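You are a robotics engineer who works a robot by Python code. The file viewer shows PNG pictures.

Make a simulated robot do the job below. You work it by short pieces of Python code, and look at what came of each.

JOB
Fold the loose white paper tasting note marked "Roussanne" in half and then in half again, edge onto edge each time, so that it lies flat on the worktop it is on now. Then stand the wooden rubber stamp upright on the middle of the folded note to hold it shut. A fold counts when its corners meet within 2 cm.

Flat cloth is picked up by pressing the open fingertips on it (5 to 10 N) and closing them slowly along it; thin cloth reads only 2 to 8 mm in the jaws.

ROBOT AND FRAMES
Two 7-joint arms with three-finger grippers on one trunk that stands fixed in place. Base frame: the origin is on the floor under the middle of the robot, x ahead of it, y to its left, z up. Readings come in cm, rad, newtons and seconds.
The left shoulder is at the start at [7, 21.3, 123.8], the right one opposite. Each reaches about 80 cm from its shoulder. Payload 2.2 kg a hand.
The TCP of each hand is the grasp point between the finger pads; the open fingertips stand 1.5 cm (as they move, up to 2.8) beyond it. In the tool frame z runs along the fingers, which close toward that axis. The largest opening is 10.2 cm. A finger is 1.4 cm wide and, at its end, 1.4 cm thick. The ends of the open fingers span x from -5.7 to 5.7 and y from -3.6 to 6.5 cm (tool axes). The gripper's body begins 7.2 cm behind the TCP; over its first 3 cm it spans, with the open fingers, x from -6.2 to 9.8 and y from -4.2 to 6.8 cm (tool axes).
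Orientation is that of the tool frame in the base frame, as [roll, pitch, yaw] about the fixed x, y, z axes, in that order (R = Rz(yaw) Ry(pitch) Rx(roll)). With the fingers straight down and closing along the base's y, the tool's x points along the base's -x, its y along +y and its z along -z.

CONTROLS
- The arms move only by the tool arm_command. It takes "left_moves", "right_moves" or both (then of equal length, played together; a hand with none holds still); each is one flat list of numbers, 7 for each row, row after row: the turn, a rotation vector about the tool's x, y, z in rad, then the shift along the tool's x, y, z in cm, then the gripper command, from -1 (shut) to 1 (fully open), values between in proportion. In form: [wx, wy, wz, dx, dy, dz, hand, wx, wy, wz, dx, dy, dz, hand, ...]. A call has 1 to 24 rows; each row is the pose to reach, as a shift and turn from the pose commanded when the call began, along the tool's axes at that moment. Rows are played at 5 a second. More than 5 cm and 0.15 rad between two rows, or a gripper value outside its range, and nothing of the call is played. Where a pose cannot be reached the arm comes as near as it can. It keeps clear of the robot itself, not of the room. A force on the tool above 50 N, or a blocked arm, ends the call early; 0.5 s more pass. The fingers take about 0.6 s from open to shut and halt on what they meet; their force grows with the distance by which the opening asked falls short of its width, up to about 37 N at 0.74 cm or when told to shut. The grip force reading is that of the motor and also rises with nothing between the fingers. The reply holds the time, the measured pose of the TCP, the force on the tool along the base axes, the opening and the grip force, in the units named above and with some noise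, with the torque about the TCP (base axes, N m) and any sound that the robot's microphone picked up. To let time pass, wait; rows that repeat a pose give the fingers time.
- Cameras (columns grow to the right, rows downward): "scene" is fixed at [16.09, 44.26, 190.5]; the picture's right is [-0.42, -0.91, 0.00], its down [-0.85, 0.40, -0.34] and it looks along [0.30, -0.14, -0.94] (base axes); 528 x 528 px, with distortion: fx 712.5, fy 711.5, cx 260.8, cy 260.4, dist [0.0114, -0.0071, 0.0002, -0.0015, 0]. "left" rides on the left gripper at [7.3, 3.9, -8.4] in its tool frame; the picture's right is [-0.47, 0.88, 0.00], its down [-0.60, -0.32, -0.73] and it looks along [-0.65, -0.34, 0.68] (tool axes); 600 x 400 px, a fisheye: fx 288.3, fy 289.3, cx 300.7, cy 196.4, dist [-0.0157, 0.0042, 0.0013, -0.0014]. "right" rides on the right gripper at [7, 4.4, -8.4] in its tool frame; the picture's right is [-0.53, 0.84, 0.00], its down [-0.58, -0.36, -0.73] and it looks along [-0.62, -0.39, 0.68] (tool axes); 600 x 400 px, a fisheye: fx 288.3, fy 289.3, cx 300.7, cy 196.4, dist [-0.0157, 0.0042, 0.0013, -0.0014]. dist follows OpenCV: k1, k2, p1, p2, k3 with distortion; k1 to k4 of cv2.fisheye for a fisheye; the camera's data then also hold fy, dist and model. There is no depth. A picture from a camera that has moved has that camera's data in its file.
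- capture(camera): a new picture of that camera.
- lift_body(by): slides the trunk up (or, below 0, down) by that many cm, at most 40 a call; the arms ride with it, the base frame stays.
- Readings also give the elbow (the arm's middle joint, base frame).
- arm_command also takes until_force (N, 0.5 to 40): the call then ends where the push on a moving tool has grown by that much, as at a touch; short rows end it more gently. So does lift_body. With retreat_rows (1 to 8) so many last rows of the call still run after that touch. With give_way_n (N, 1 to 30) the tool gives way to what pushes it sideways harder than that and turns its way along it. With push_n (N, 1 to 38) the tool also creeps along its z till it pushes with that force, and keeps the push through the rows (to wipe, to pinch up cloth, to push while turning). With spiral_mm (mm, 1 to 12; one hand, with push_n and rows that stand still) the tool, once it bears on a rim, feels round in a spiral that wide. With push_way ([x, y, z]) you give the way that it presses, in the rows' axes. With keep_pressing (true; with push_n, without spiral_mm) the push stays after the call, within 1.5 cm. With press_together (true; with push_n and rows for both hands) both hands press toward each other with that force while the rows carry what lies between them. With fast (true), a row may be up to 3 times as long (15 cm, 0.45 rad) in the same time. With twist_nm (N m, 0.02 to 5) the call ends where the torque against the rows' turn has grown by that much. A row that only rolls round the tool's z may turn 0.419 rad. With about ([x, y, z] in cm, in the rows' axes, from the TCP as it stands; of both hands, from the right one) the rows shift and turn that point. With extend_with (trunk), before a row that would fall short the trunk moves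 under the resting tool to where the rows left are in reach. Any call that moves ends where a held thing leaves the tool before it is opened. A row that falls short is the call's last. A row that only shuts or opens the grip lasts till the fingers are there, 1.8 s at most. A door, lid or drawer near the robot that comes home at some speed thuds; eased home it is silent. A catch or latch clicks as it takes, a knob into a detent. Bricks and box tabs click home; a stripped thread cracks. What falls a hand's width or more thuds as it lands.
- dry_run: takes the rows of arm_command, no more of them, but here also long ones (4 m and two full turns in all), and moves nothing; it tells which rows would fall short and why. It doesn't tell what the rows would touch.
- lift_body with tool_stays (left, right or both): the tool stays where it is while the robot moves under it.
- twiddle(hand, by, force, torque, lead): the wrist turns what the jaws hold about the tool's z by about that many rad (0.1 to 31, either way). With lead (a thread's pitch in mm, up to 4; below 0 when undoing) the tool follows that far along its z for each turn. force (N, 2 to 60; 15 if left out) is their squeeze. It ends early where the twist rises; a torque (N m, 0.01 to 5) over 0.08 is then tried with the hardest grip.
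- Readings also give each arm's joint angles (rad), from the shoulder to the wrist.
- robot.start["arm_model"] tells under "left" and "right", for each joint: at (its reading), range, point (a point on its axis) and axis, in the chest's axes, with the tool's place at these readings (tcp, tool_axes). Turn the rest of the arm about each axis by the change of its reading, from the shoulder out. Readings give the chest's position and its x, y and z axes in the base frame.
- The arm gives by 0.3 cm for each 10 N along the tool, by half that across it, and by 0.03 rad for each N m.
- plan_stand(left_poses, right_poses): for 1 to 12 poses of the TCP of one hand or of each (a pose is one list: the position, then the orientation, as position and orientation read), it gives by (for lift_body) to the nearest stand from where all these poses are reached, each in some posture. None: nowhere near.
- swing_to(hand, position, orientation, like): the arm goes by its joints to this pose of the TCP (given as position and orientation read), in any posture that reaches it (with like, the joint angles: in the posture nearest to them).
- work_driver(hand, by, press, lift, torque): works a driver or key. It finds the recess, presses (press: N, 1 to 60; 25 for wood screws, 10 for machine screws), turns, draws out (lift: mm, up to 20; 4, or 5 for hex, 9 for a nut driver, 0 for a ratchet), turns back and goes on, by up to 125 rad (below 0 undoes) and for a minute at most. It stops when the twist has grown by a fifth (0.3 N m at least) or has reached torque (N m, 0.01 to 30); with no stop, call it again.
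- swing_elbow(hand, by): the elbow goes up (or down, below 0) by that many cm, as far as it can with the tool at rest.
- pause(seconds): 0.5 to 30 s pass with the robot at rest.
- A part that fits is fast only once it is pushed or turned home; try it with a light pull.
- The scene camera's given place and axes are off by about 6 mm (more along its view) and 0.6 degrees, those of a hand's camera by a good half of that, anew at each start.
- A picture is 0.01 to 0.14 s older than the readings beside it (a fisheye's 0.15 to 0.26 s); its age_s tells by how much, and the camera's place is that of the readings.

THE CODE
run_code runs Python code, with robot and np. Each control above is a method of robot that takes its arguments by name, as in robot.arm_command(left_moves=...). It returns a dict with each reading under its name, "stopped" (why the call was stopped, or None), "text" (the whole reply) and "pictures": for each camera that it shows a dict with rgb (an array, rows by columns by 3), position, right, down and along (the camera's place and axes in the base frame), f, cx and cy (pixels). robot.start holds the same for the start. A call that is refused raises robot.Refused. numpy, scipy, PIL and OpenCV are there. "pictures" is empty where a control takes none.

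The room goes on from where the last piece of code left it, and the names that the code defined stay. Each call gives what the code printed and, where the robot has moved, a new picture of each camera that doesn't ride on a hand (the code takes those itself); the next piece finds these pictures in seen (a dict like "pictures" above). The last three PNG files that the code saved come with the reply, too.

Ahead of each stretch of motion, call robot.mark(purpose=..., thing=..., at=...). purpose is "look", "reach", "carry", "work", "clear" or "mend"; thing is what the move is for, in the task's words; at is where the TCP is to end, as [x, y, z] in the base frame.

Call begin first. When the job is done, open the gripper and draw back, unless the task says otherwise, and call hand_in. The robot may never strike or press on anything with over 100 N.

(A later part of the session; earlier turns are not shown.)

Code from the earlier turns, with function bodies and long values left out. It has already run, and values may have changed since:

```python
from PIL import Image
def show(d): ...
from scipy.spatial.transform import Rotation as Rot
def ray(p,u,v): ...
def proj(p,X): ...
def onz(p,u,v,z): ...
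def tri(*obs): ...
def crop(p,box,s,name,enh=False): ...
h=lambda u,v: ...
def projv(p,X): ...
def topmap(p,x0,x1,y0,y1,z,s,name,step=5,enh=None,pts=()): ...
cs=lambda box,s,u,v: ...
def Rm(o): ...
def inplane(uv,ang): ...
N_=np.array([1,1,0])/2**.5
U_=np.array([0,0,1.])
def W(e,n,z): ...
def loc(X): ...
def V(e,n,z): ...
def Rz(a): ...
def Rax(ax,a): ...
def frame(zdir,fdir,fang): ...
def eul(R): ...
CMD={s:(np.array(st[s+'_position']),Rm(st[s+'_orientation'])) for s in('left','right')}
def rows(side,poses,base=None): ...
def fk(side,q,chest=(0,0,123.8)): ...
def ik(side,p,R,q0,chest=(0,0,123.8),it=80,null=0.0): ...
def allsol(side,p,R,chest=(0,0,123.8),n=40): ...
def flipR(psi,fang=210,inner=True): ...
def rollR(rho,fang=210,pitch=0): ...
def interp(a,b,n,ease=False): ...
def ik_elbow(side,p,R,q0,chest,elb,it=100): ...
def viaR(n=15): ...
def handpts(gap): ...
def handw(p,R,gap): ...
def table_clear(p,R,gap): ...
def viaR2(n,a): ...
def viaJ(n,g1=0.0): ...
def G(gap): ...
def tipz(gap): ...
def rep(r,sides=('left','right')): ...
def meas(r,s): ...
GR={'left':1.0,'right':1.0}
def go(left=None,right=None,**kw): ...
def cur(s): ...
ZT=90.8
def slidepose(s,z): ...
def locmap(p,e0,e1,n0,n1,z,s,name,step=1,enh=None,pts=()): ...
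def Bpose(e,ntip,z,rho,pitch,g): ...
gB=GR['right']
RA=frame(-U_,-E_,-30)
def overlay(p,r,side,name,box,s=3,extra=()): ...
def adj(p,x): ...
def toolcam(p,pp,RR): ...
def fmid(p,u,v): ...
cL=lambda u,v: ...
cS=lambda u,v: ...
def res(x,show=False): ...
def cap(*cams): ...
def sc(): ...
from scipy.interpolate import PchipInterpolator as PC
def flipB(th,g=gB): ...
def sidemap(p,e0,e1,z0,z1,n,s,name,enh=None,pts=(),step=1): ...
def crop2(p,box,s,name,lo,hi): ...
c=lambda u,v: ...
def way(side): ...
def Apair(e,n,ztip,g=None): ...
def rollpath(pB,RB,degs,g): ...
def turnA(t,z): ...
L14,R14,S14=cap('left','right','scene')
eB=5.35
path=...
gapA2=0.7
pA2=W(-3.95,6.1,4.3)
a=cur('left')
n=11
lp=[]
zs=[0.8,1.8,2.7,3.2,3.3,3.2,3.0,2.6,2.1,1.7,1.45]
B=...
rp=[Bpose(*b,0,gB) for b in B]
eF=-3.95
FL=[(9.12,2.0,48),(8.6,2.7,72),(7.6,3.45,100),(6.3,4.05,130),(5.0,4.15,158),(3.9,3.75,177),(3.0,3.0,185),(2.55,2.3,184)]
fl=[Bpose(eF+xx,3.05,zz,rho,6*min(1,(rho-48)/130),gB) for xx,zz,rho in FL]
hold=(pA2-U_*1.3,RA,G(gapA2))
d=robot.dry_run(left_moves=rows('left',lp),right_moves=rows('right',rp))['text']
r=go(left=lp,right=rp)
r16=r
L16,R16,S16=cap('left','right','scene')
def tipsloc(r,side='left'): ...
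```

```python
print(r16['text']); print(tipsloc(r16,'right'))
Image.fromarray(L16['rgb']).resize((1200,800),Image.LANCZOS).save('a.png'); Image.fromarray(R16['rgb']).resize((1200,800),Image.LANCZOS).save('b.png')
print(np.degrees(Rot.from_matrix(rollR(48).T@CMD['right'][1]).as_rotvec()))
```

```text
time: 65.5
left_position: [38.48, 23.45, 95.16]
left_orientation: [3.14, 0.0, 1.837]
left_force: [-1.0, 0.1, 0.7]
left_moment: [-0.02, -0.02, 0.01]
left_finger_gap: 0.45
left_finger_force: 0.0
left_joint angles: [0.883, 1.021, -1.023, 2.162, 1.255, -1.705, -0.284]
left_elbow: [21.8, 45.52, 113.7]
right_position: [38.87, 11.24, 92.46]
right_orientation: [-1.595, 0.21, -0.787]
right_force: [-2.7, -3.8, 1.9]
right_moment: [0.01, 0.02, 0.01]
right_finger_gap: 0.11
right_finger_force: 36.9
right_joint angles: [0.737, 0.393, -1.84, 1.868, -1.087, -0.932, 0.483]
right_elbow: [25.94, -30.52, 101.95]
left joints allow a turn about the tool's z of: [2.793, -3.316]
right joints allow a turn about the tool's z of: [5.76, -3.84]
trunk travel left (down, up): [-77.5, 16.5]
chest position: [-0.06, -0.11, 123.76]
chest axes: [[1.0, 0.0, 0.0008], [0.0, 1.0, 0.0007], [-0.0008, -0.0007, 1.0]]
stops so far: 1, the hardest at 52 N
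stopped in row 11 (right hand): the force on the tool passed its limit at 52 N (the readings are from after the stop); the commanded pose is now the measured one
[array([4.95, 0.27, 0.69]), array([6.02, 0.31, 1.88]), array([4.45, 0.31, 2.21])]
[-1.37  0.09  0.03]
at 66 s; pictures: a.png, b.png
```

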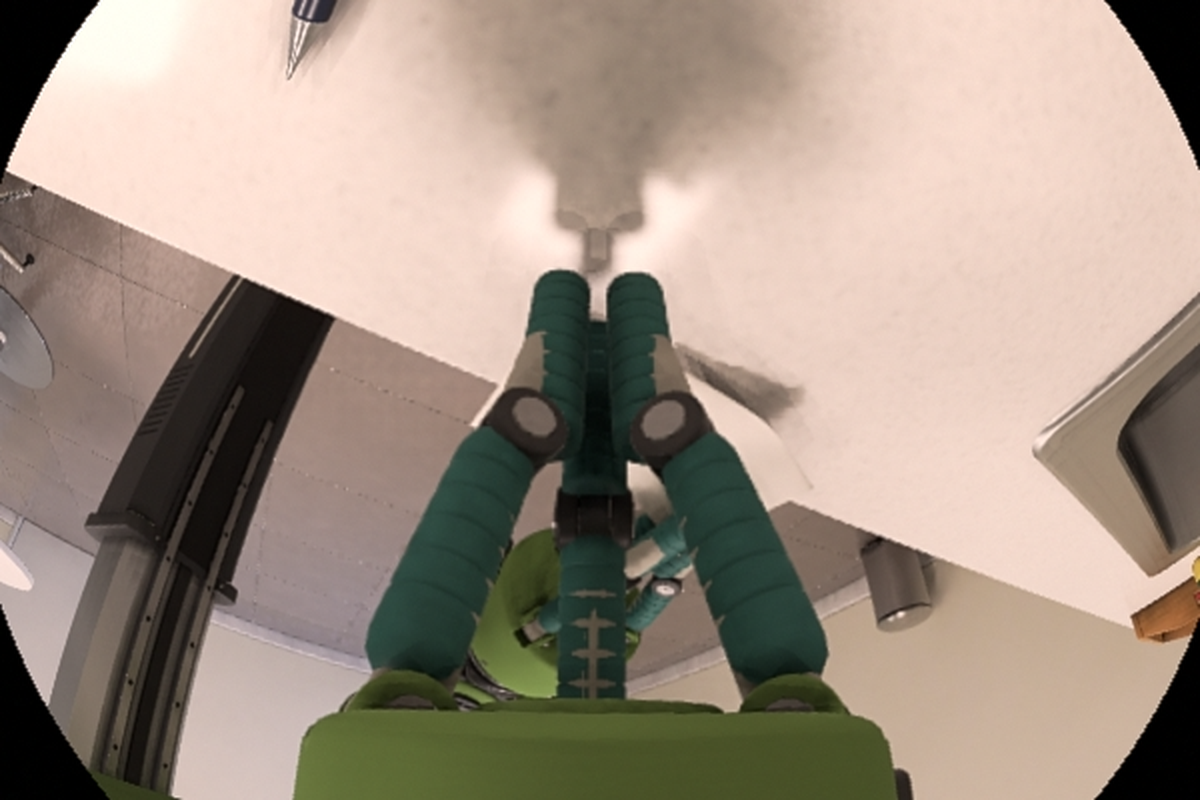

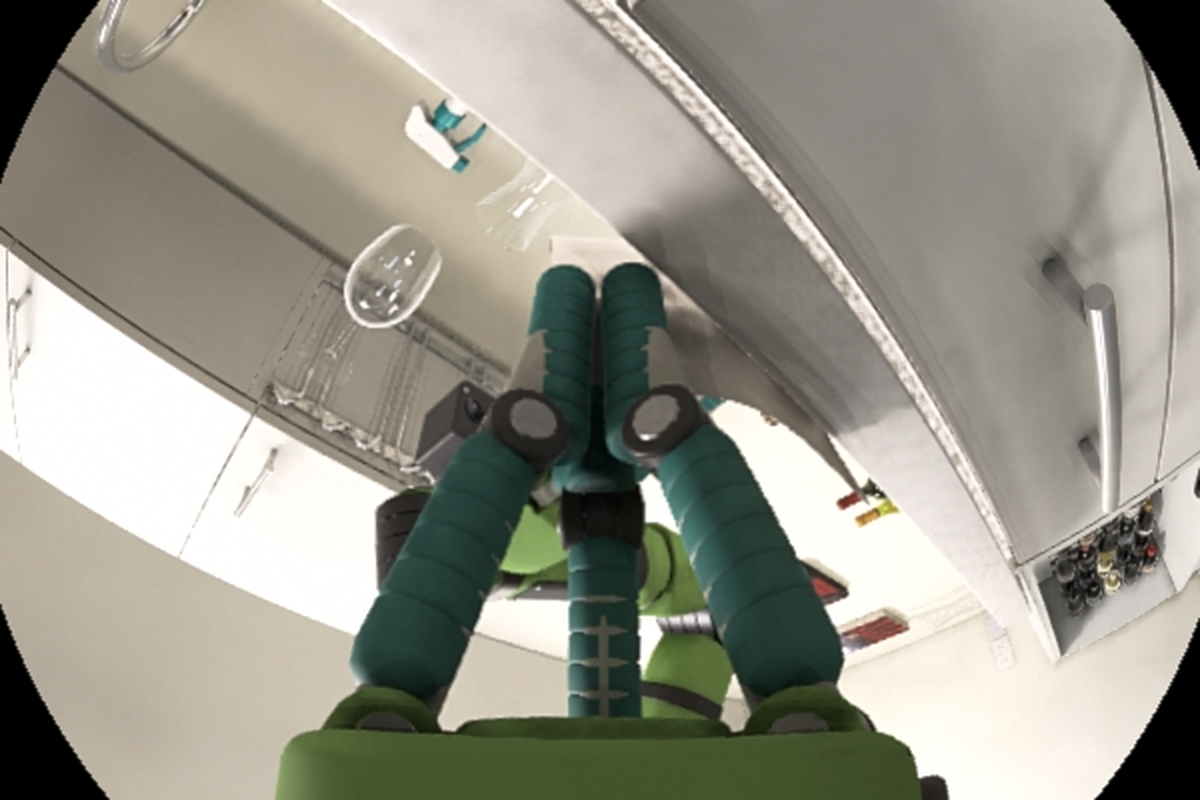

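```python
B=[(5.15,0.05,2.05,49),(5.12,0.0,2.55,52),(5.08,0.3,2.75,55),(5.05,1.0,2.75,57),(5.02,1.8,2.75,59),(5.0,2.6,2.7,60),(5.0,3.05,2.65,60)]
rp=[Bpose(*b,0,gB) for b in B]
d=robot.dry_run(right_moves=rows('right',rp))['text']; assert 'every row' in d
robot.mark(purpose='mend',thing='tasting note',at=list(map(float,rp[-1][0])))
r=go(right=rp,until_force=8); r17=r; print(tipsloc(r,'right'),tipsloc(r))
L17,R17,S17=cap('left','right','scene')
locmap(L17,-8,8,-2,11,0.1,60,'a.png',enh=(140,255),pts=tipsloc(r)); locmap(S17,-8,8,-2,11,0.1,60,'b.png',enh=(100,220)); Image.fromarray(L17['rgb']).resize((1200,800),Image.LANCZOS).save('c.png')
```

```text
t 68.6 stopped None
right loc [5.03 0.42 2.84] F [0.0, 0.2, -0.6] M [0.05, 0.04, -0.01] gap 0.11 gf 36.8 q [0.796, 0.319, -1.847, 1.805, -1.042, -0.946, 0.304] elb [ 25.14 -38.53  11.85]
[array([5.04, 3.22, 1.9 ]), array([5.84, 3.23, 3.28]), array([4.24, 3.23, 3.29])] [array([-3.32,  6.81,  1.61]), array([-4.96,  5.85,  1.61]), array([-3.31,  4.91,  1.61])]
at 69 s; pictures: scene, a.png, b.png, c.png
```

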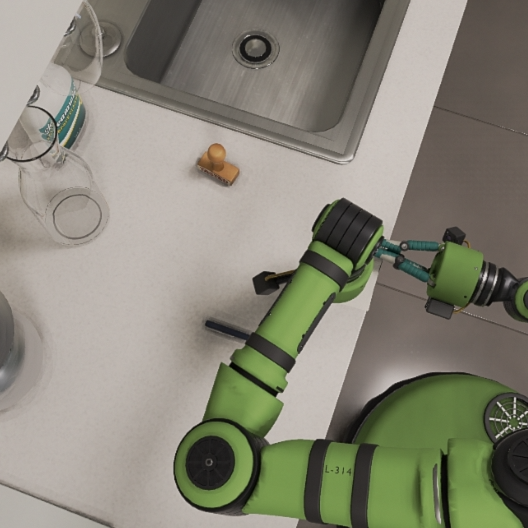

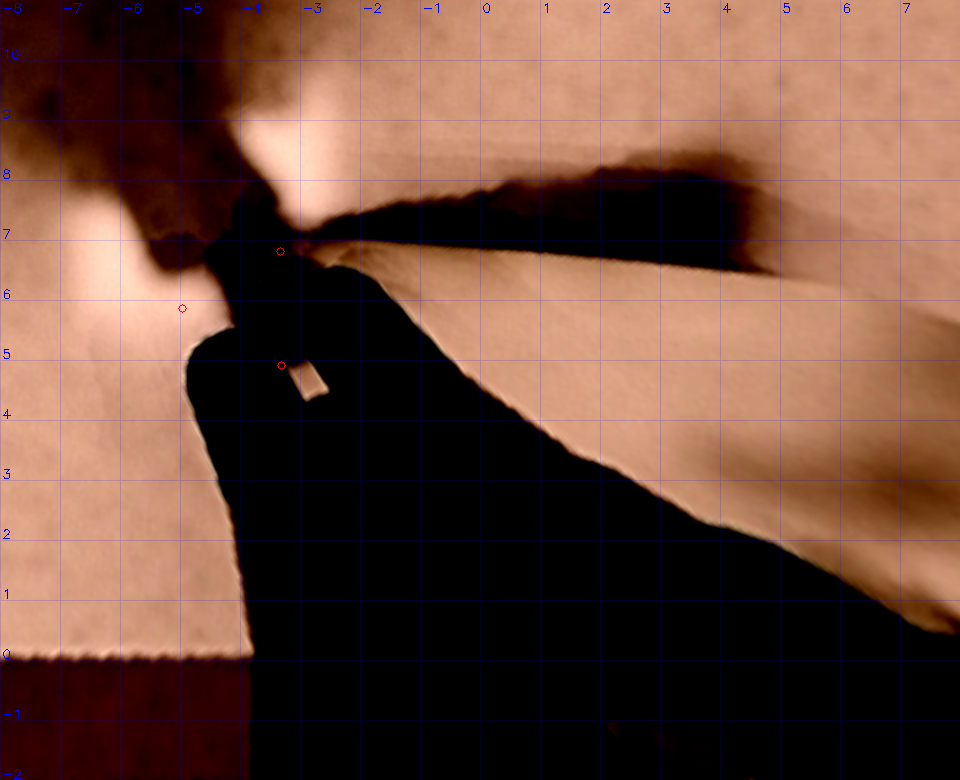

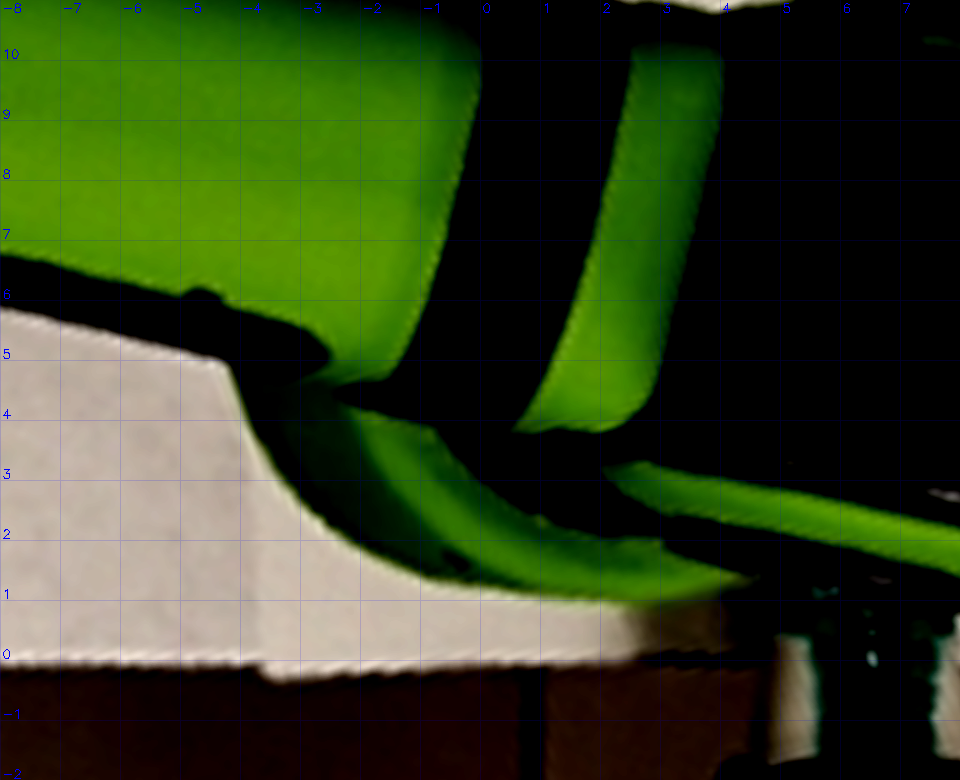

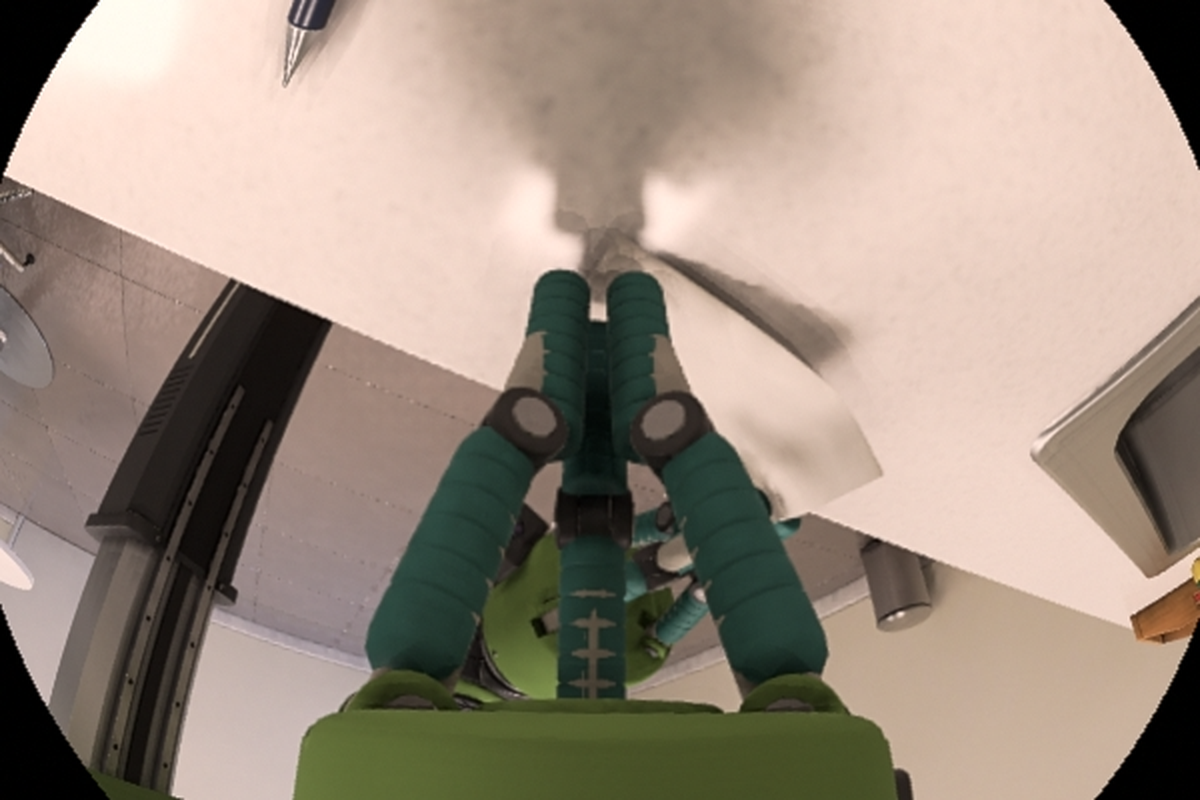

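```python
crop2(L17,(270,95,350,165),12,'a.png',110,240); Image.fromarray(R17['rgb']).resize((1200,800),Image.LANCZOS).save('b.png')
locmap(L17,-7,0,3,10,0.1,120,'c.png',enh=(110,230),pts=tipsloc(r17))
```

```text
at 69 s; pictures: a.png, b.png, c.png
```

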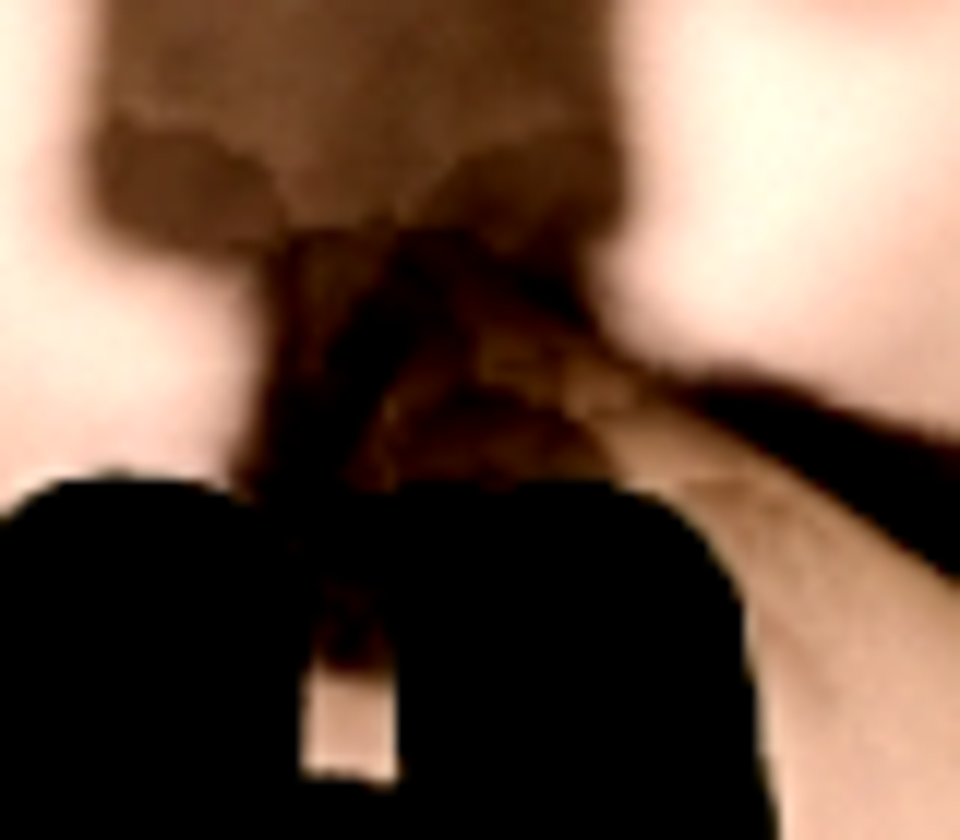

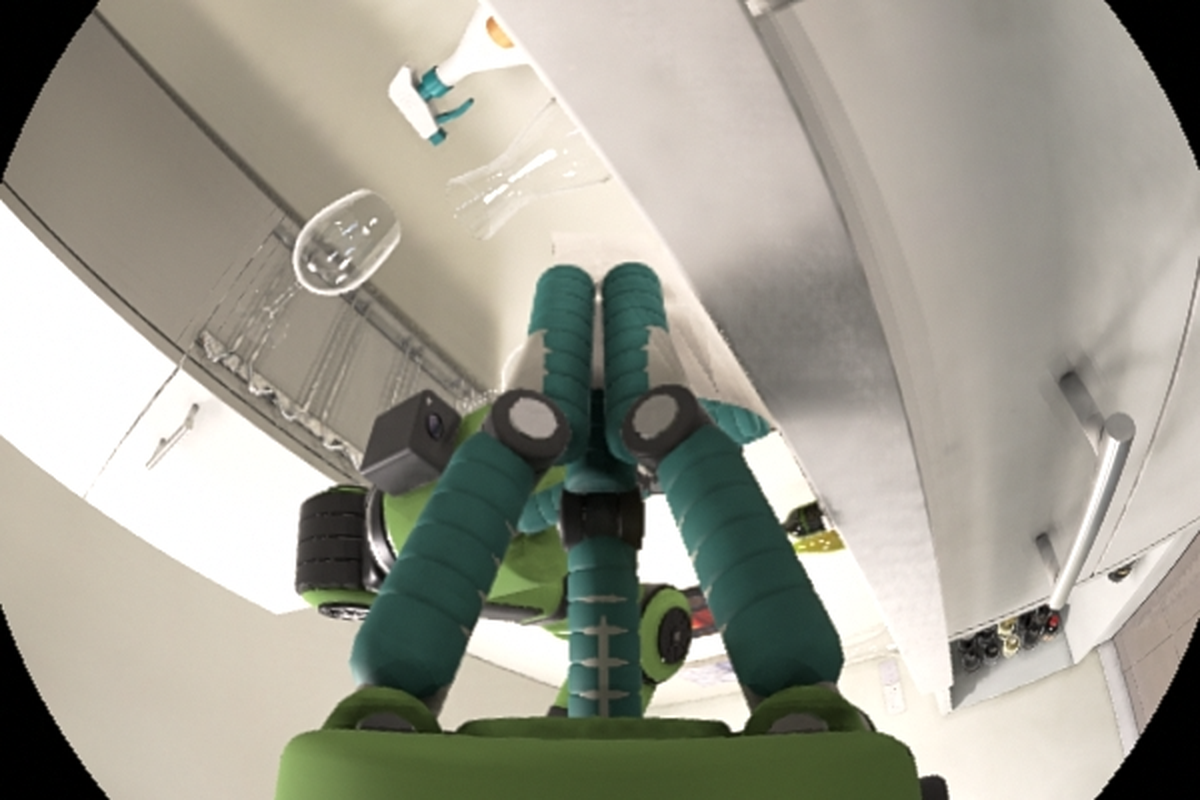

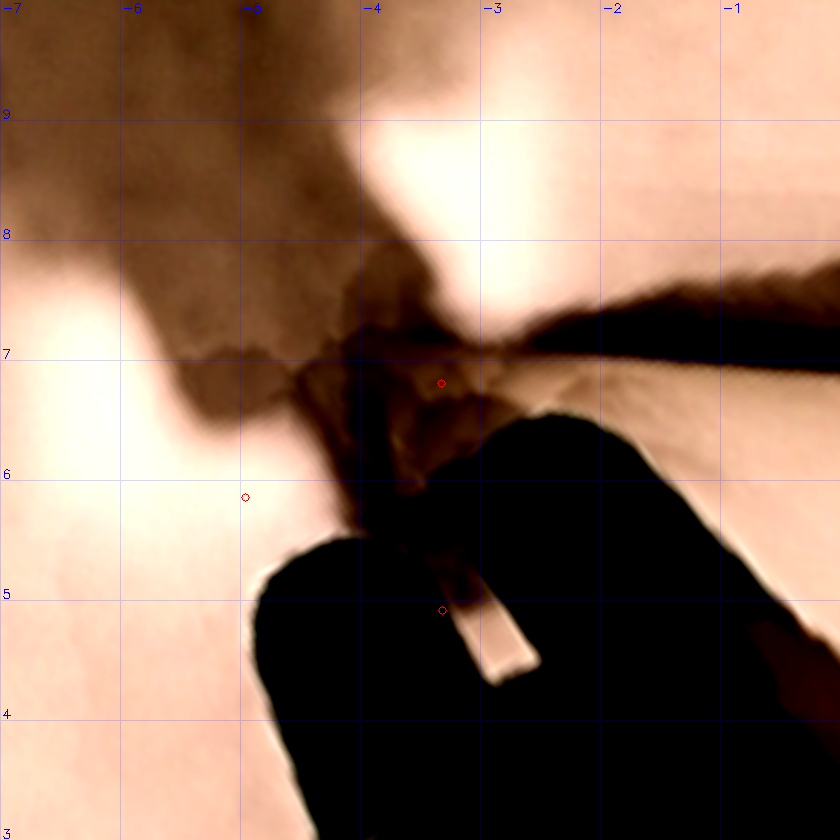

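```python
g=GR['left']
robot.mark(purpose='work',thing='tasting note',at=list(map(float,W(-3.93,5.85,3.05))))
r=go(left=[(W(-3.88,5.85,3.9),RA,g),(W(-3.93,5.85,3.5),RA,g),(W(-3.93,5.85,3.3),RA,g)])
p=CMD['left'][0]
r=go(left=[(p,RA,g)]*4,push_n=4,keep_pressing=True)
CMD['left']=(np.r_[p[:2],CMD['left'][0][2]],RA); print(tipsloc(r))
assert r['left_force'][2]>1.5
eF=-3.85
K2=np.array([[60,8.85,2.65],[78,8.35,3.05],[100,7.55,3.55],[130,6.3,4.1],[158,5.0,4.15],[177,3.9,3.75],[185,3.05,3.1]])
fK2=PC(K2[:,0],K2[:,1:])
def flip2(rho):
    xx,zz=fK2(rho); return Bpose(eF+xx,3.05,zz,rho,6*min(1,(rho-60)/120),gB)
rp=[flip2(t) for t in np.r_[64,np.linspace(72,171,13),176]]
d=robot.dry_run(right_moves=rows('right',rp))['text']; assert 'every row' in d
robot.mark(purpose='work',thing='tasting note',at=list(map(float,Bpose(eF+1.4,3.05,1.9,225,6,gB)[0])))
r=go(right=rp); rep(r,['left']); r18=r
S18,L18,R18=cap('scene','left','right')
sidemap(L18,-6,6,-1,7,7.3,80,'a.png',enh=(60,255))
```

```text
t 69.6 stopped None
left loc [-3.9   5.89  3.44] F [-0.2, 0.4, -0.1] M [0.0, 0.01, 0.0] gap 0.45 gf 0.1 q [0.864, 1.025, -1.033, 2.155, 1.232, -1.682, -0.291] elb [-31.52   9.39  22.6 ]
t 70.7 stopped None
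left loc [-3.86  5.97  2.9 ] F [0.5, -0.1, 1.7] M [0.0, -0.02, 0.01] gap 0.45 gf 0.1 q [0.855, 1.023, -1.038, 2.149, 1.222, -1.672, -0.295] elb [-31.54   9.57  22.04]
[array([-3.31,  6.92,  0.1 ]), array([-4.95,  5.96,  0.1 ]), array([-3.31,  5.02,  0.1 ])]
t 74.3 stopped None
right loc [0.23 0.33 4.24] F [0.0, -1.1, 0.5] M [0.03, 0.01, 0.0] gap 0.16 gf 37.6 q [1.204, 0.0, -2.265, 1.901, -0.618, -1.375, -1.56] elb [ 23.36 -26.96  20.51]
t 74.3 stopped None
left loc [-3.87  5.93  2.89] F [-0.3, -0.2, 2.8] M [-0.05, 0.01, 0.0] gap 0.41 gf 0.0 q [0.852, 1.023, -1.038, 2.15, 1.22, -1.67, -0.295] elb [-31.57   9.61  22.43]
at 75 s; pictures: scene, left.png, right.png, a.png
```

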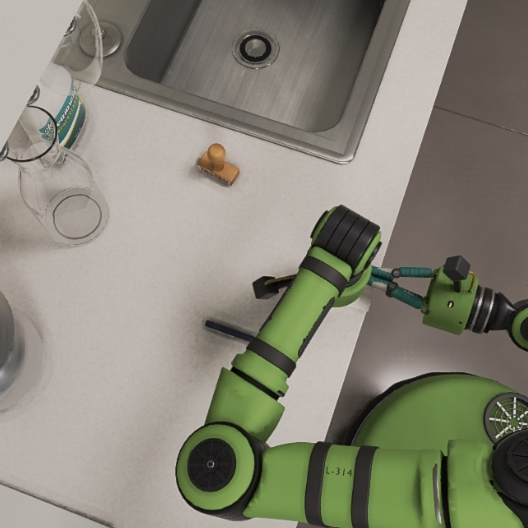

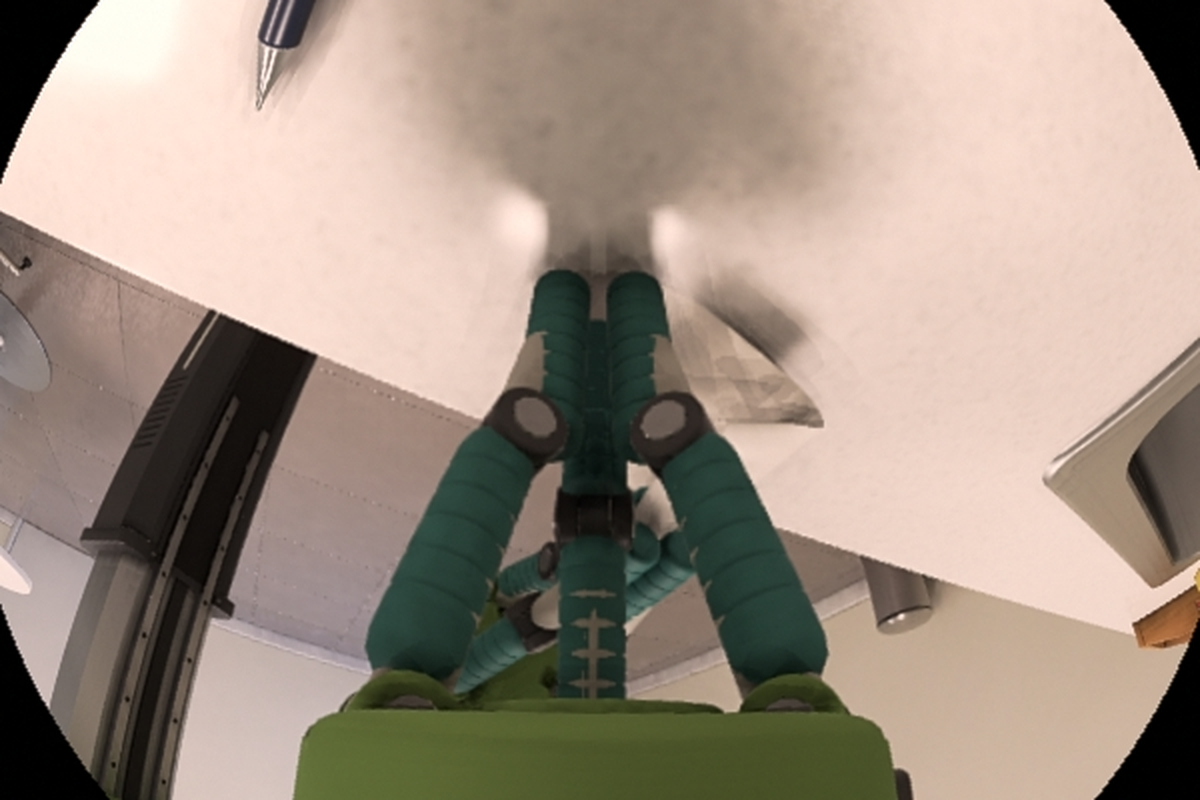

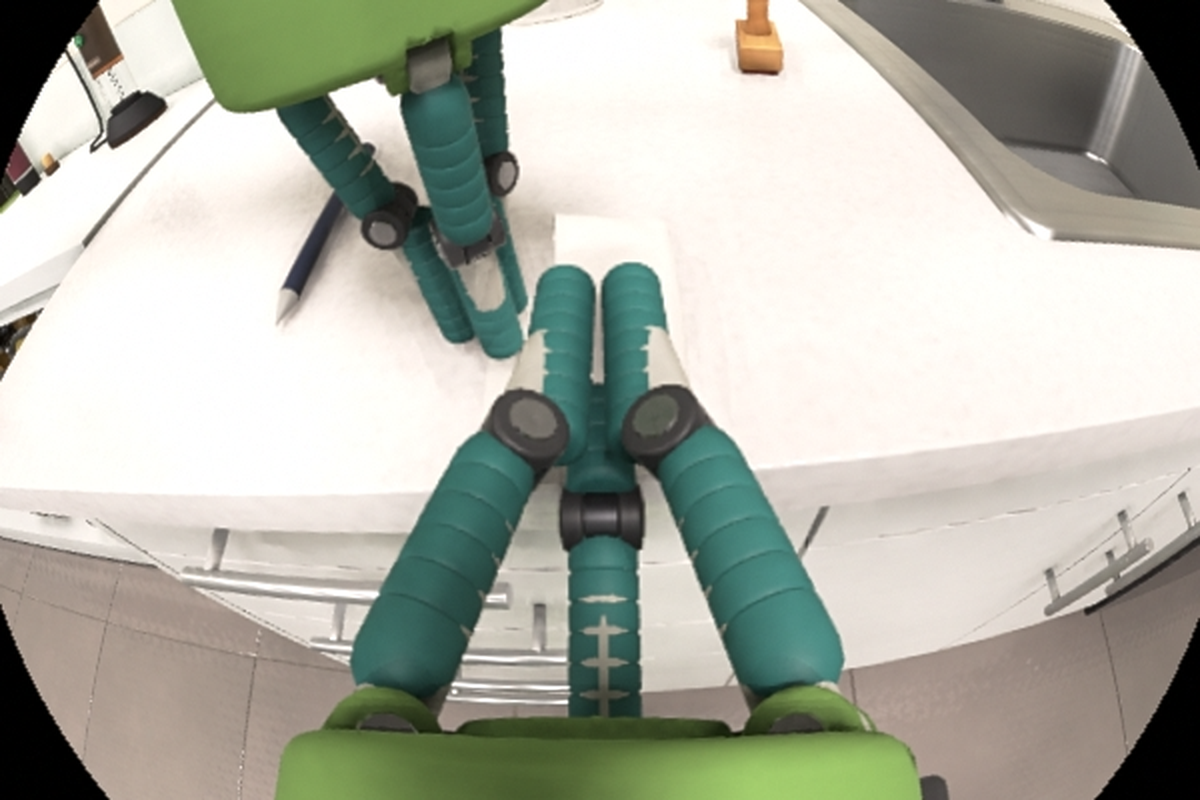

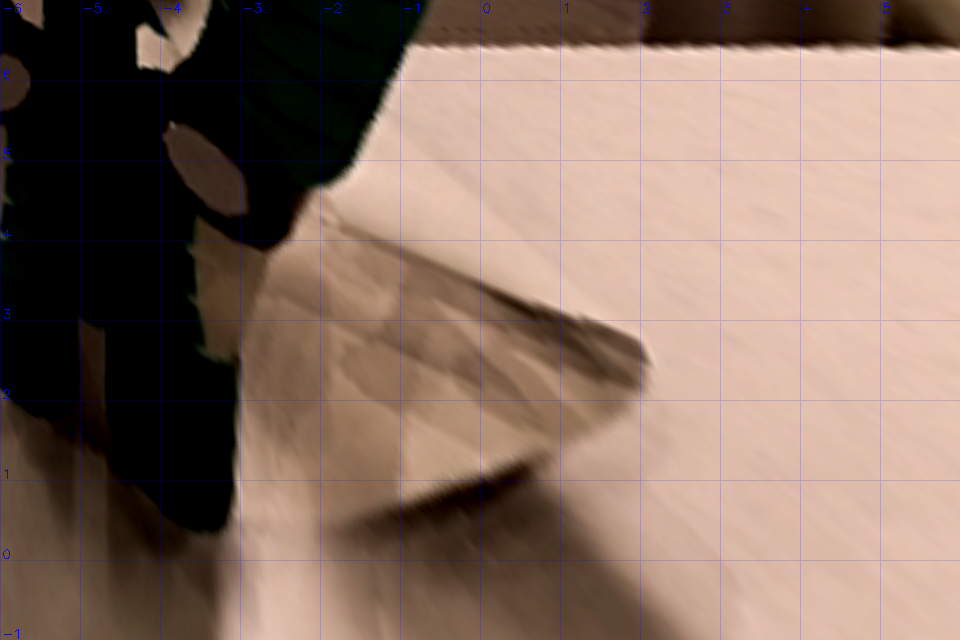

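```python
crop2(L18,(300,120,430,280),7,'a.png',90,240); crop2(R18,(220,85,380,240),6,'b.png',195,255); locmap(S18,-8,8,-2,11,0.1,60,'c.png',enh=(100,220))
```

```text
at 75 s; pictures: a.png, b.png, c.png
```

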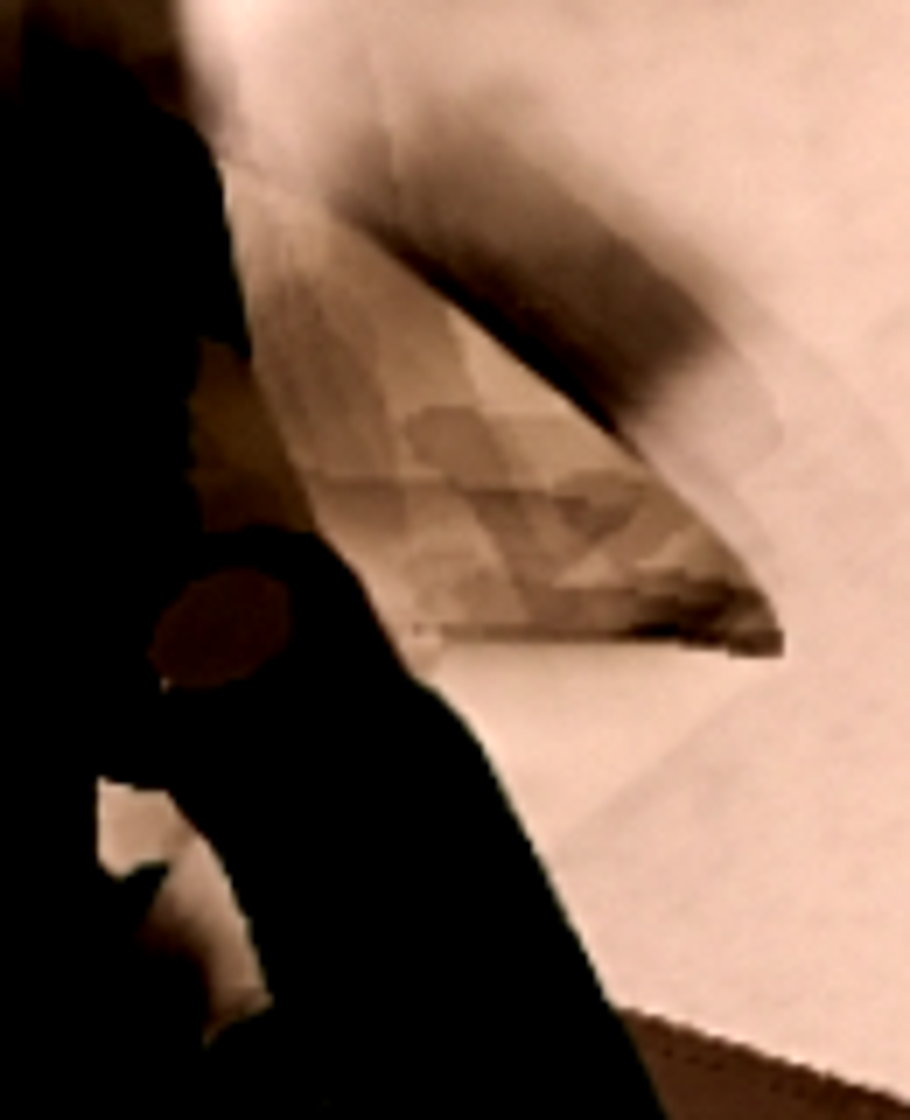

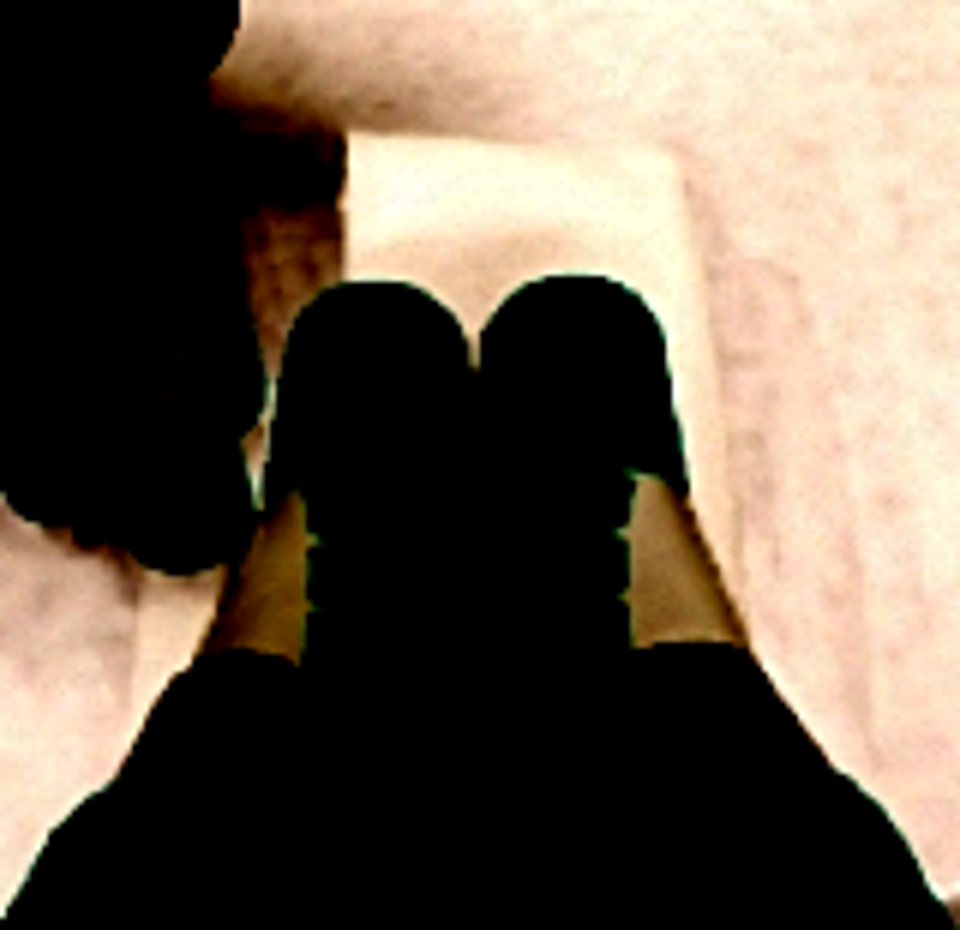

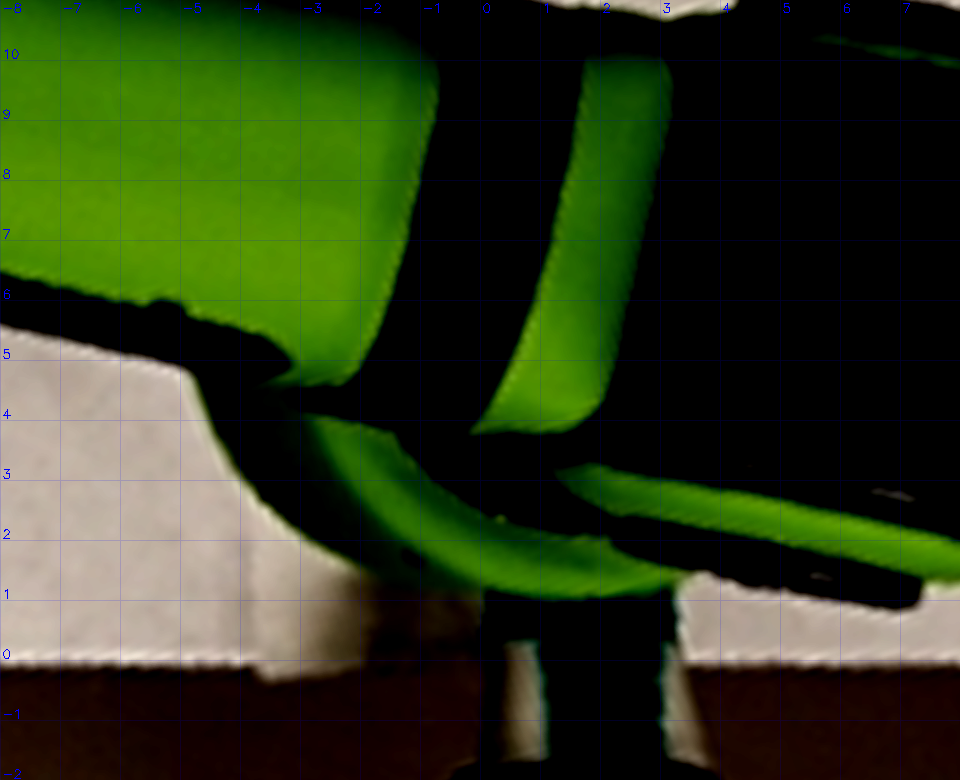

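```python
cl=lambda u,v:cs((300,120),7,u,v); cr=lambda u,v:cs((220,85),6,u,v)
for uvl in [(425,632),(440,640)]:
    X,e=tri((L18,*cl(*uvl)),(R18,*cr(347,131))); print('top corner',loc(X),e)
X,e=tri((L18,*cl(781,652)),(R18,*cr(672,152))); print('kink',loc(X),e)
def onn(p,uv,n):
    o,d=ray(p,*uv); return loc(o+d*(n-loc(o)[1])/(d@N_))
for nn in (7.2,7.5):
    pts=np.array([onn(L18,cl(*uv),nn) for uv in [(225,155),(330,205),(460,305),(620,435),(740,560),(782,630),(780,655),(640,640),(425,632)]]); print(pts[:,[0,2]].T); print(np.cumsum(np.linalg.norm(np.diff(pts,axis=0),axis=1)))
print('far edge',loc(onz(R18,*cr(137,580),ZT+0.15)),loc(onz(R18,*cr(128,720),ZT+0.15)))
print(tipsloc(r18,'right'))
```

```text
top corner [-1.48  6.89  3.74] [0.03, 0.03]
top corner [-1.44  6.9   3.76] [0.08, 0.08]
kink [1.78 7.35 2.78] [0.09, 0.09]
[[-2.9  -1.94 -0.74  0.83  1.98  2.28  2.14  0.36 -1.79]
 [ 0.26  0.14  0.49  0.99  1.72  2.29  2.6   3.23  4.11]]
[ 0.97  2.22  3.86  5.23  5.87  6.22  8.1  10.42]
[[-3.18 -2.26 -1.12  0.37  1.47  1.76  1.62 -0.07 -2.12]
 [ 0.8   0.7   1.03  1.51  2.2   2.74  3.04  3.63  4.47]]
[0.92 2.11 3.68 4.98 5.59 5.92 7.71 9.92]
far edge [-4.32  4.33  0.15] [-4.2   2.49  0.15]
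[array([1.09, 3.16, 4.35]), array([-0.55,  3.17,  4.48]), array([0.16, 3.02, 3.  ])]
at 75 s; pictures: none, as the robot has not moved
```

```python
B=[(-0.2,3.45,180),(-0.55,3.05,182),(-0.85,2.7,182),(-1.0,2.45,181)]
rp=[Bpose(e,3.0,zz,rho,6,gB) for e,zz,rho in B]+[Bpose(-1.05,3.0,zz,180,6,gB) for zz in np.arange(2.3,1.25,-0.12)]
d=robot.dry_run(right_moves=rows('right',rp))['text']; assert 'every row' in d
r=go(right=rp,until_force=3); rep(r,['left']); r19=r; print(tipsloc(r,'right'))
S19,L19,R19=cap('scene','left','right')
sidemap(L19,-6,6,-1,7,7.3,80,'a.png',enh=(60,255))
```

```text
t 78.7 stopped stopped in row 13 (right hand): the force on the tool changed by as much as was asked; the commanded pose now lies on the row's line, as far along as the tool got
right loc [-1.14  0.26  2.12] F [0.0, -0.3, 0.4] M [0.04, 0.01, 0.01] gap 0.12 gf 37.3 q [1.08, 0.012, -2.224, 1.824, -0.696, -1.328, -1.688] elb [ 22.41 -28.64  17.21]
t 78.7 stopped stopped in row 13 (right hand): the force on the tool changed by as much as was asked; the commanded pose now lies on the row's line, as far along as the tool got
left loc [-3.87  5.91  2.89] F [-0.4, 1.0, 6.1] M [-0.08, -0.01, -0.03] gap 0.41 gf 0.1 q [0.85, 1.023, -1.038, 2.149, 1.216, -1.667, -0.295] elb [-31.57   9.61  22.43]
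[array([-0.33,  3.09,  2.29]), array([-1.94,  3.09,  2.29]), array([-1.14,  2.95,  0.9 ])]
at 79 s; pictures: scene, left.png, right.png, a.png
```

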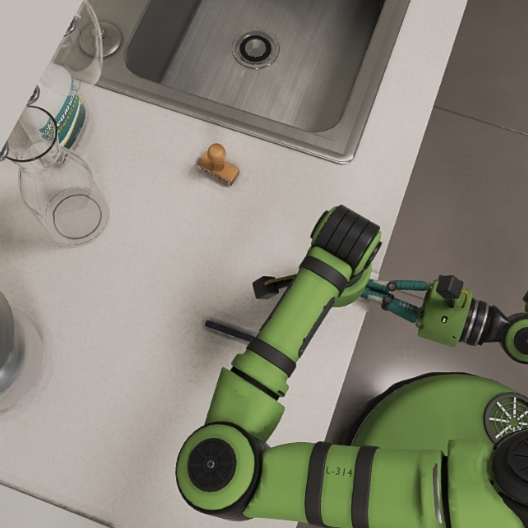

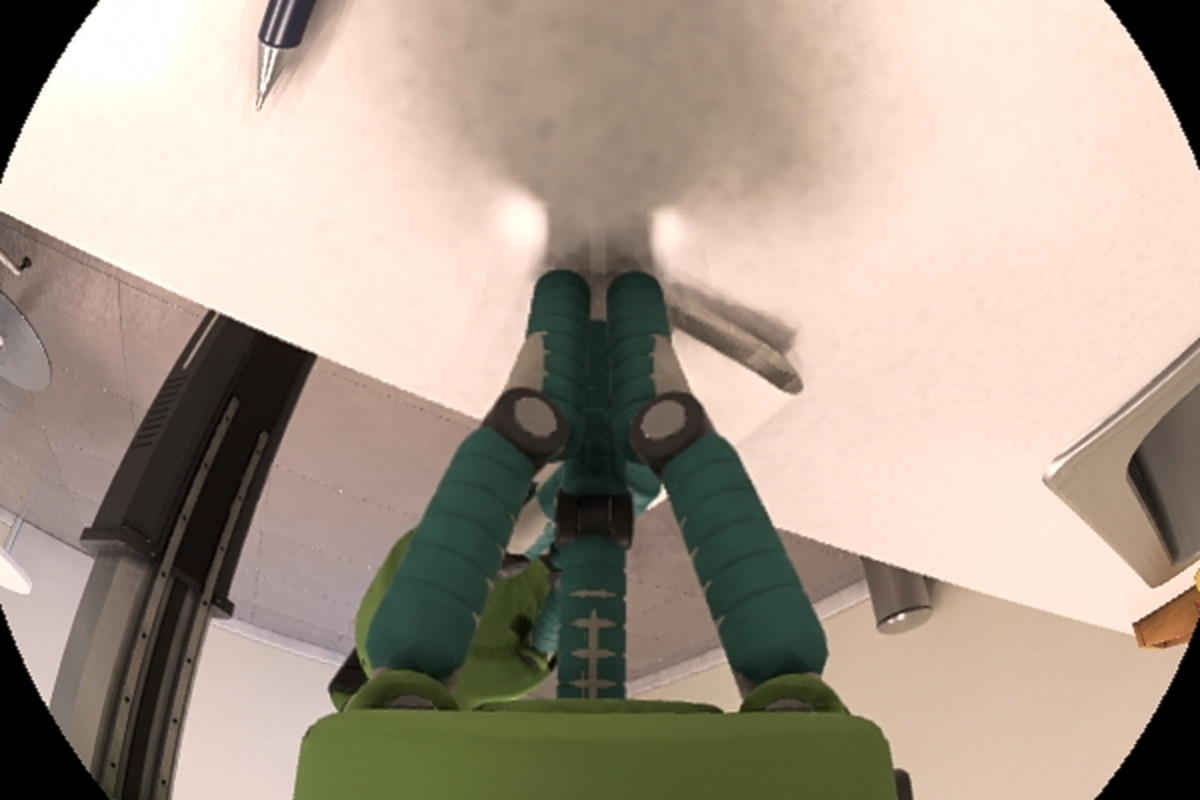

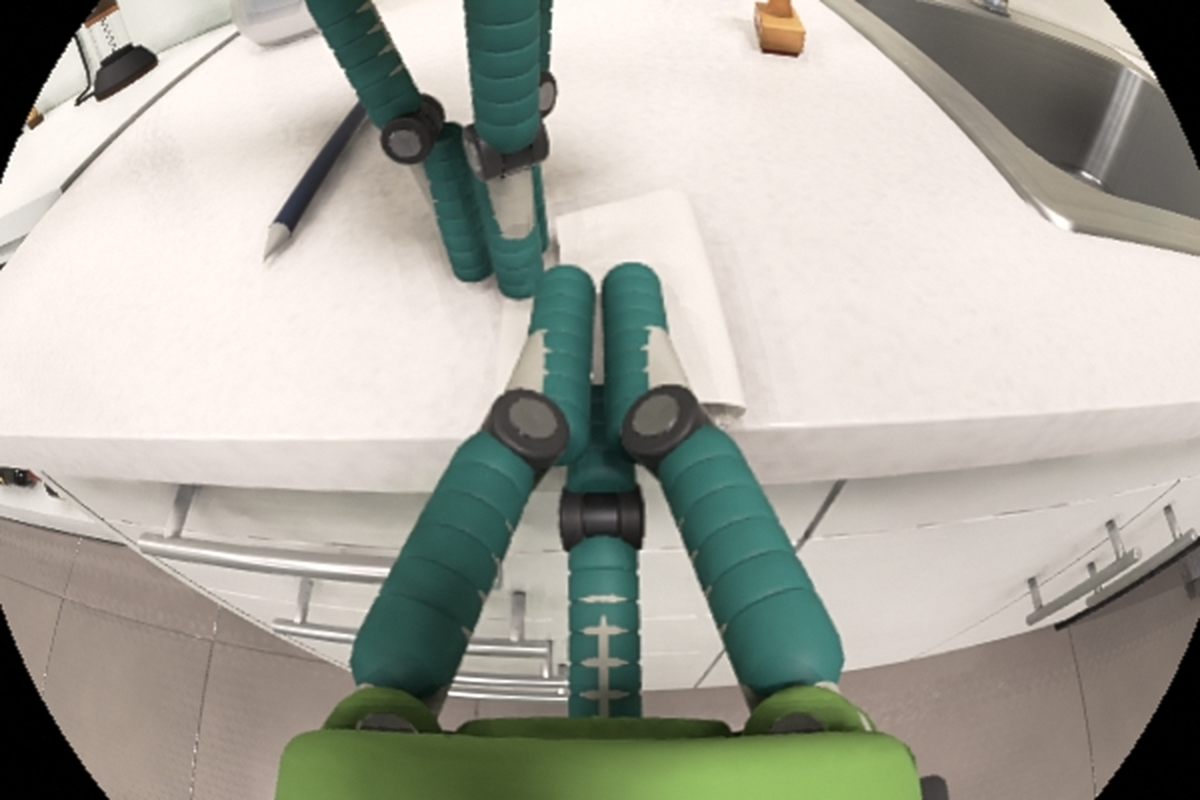

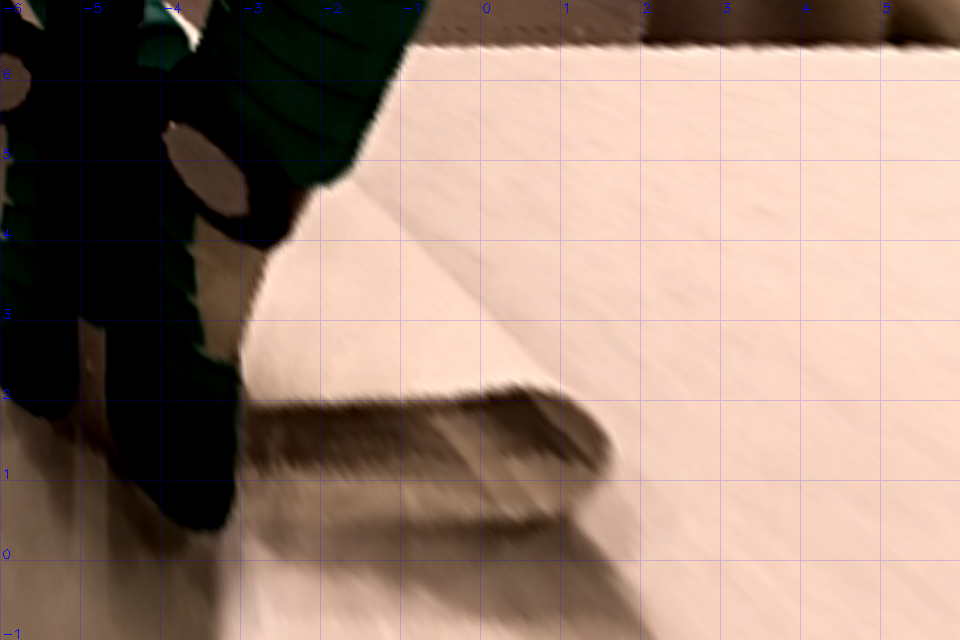

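```python
crop2(R19,(230,80,390,230),6,'b.png',170,250)
for nn in (6.9,7.2): print('top corner',onn(R19,h(558,215),nn))
for uv in [(503,303),(500,350)]: print('far edge',loc(onz(R19,*h(*uv),ZT+0.15)))
print('near apex',onn(R19,h(746,410),0.0))
locmap(S19,-8,8,-2,11,0.1,60,'c.png',enh=(100,220))
```

```text
top corner [-2.64  6.9   1.37]
top corner [-2.67  7.2   1.16]
far edge [-4.23  4.41  0.15]
far edge [-4.11  2.6   0.15]
near apex [1.96 0.   0.75]
at 79 s; pictures: b.png, c.png
```

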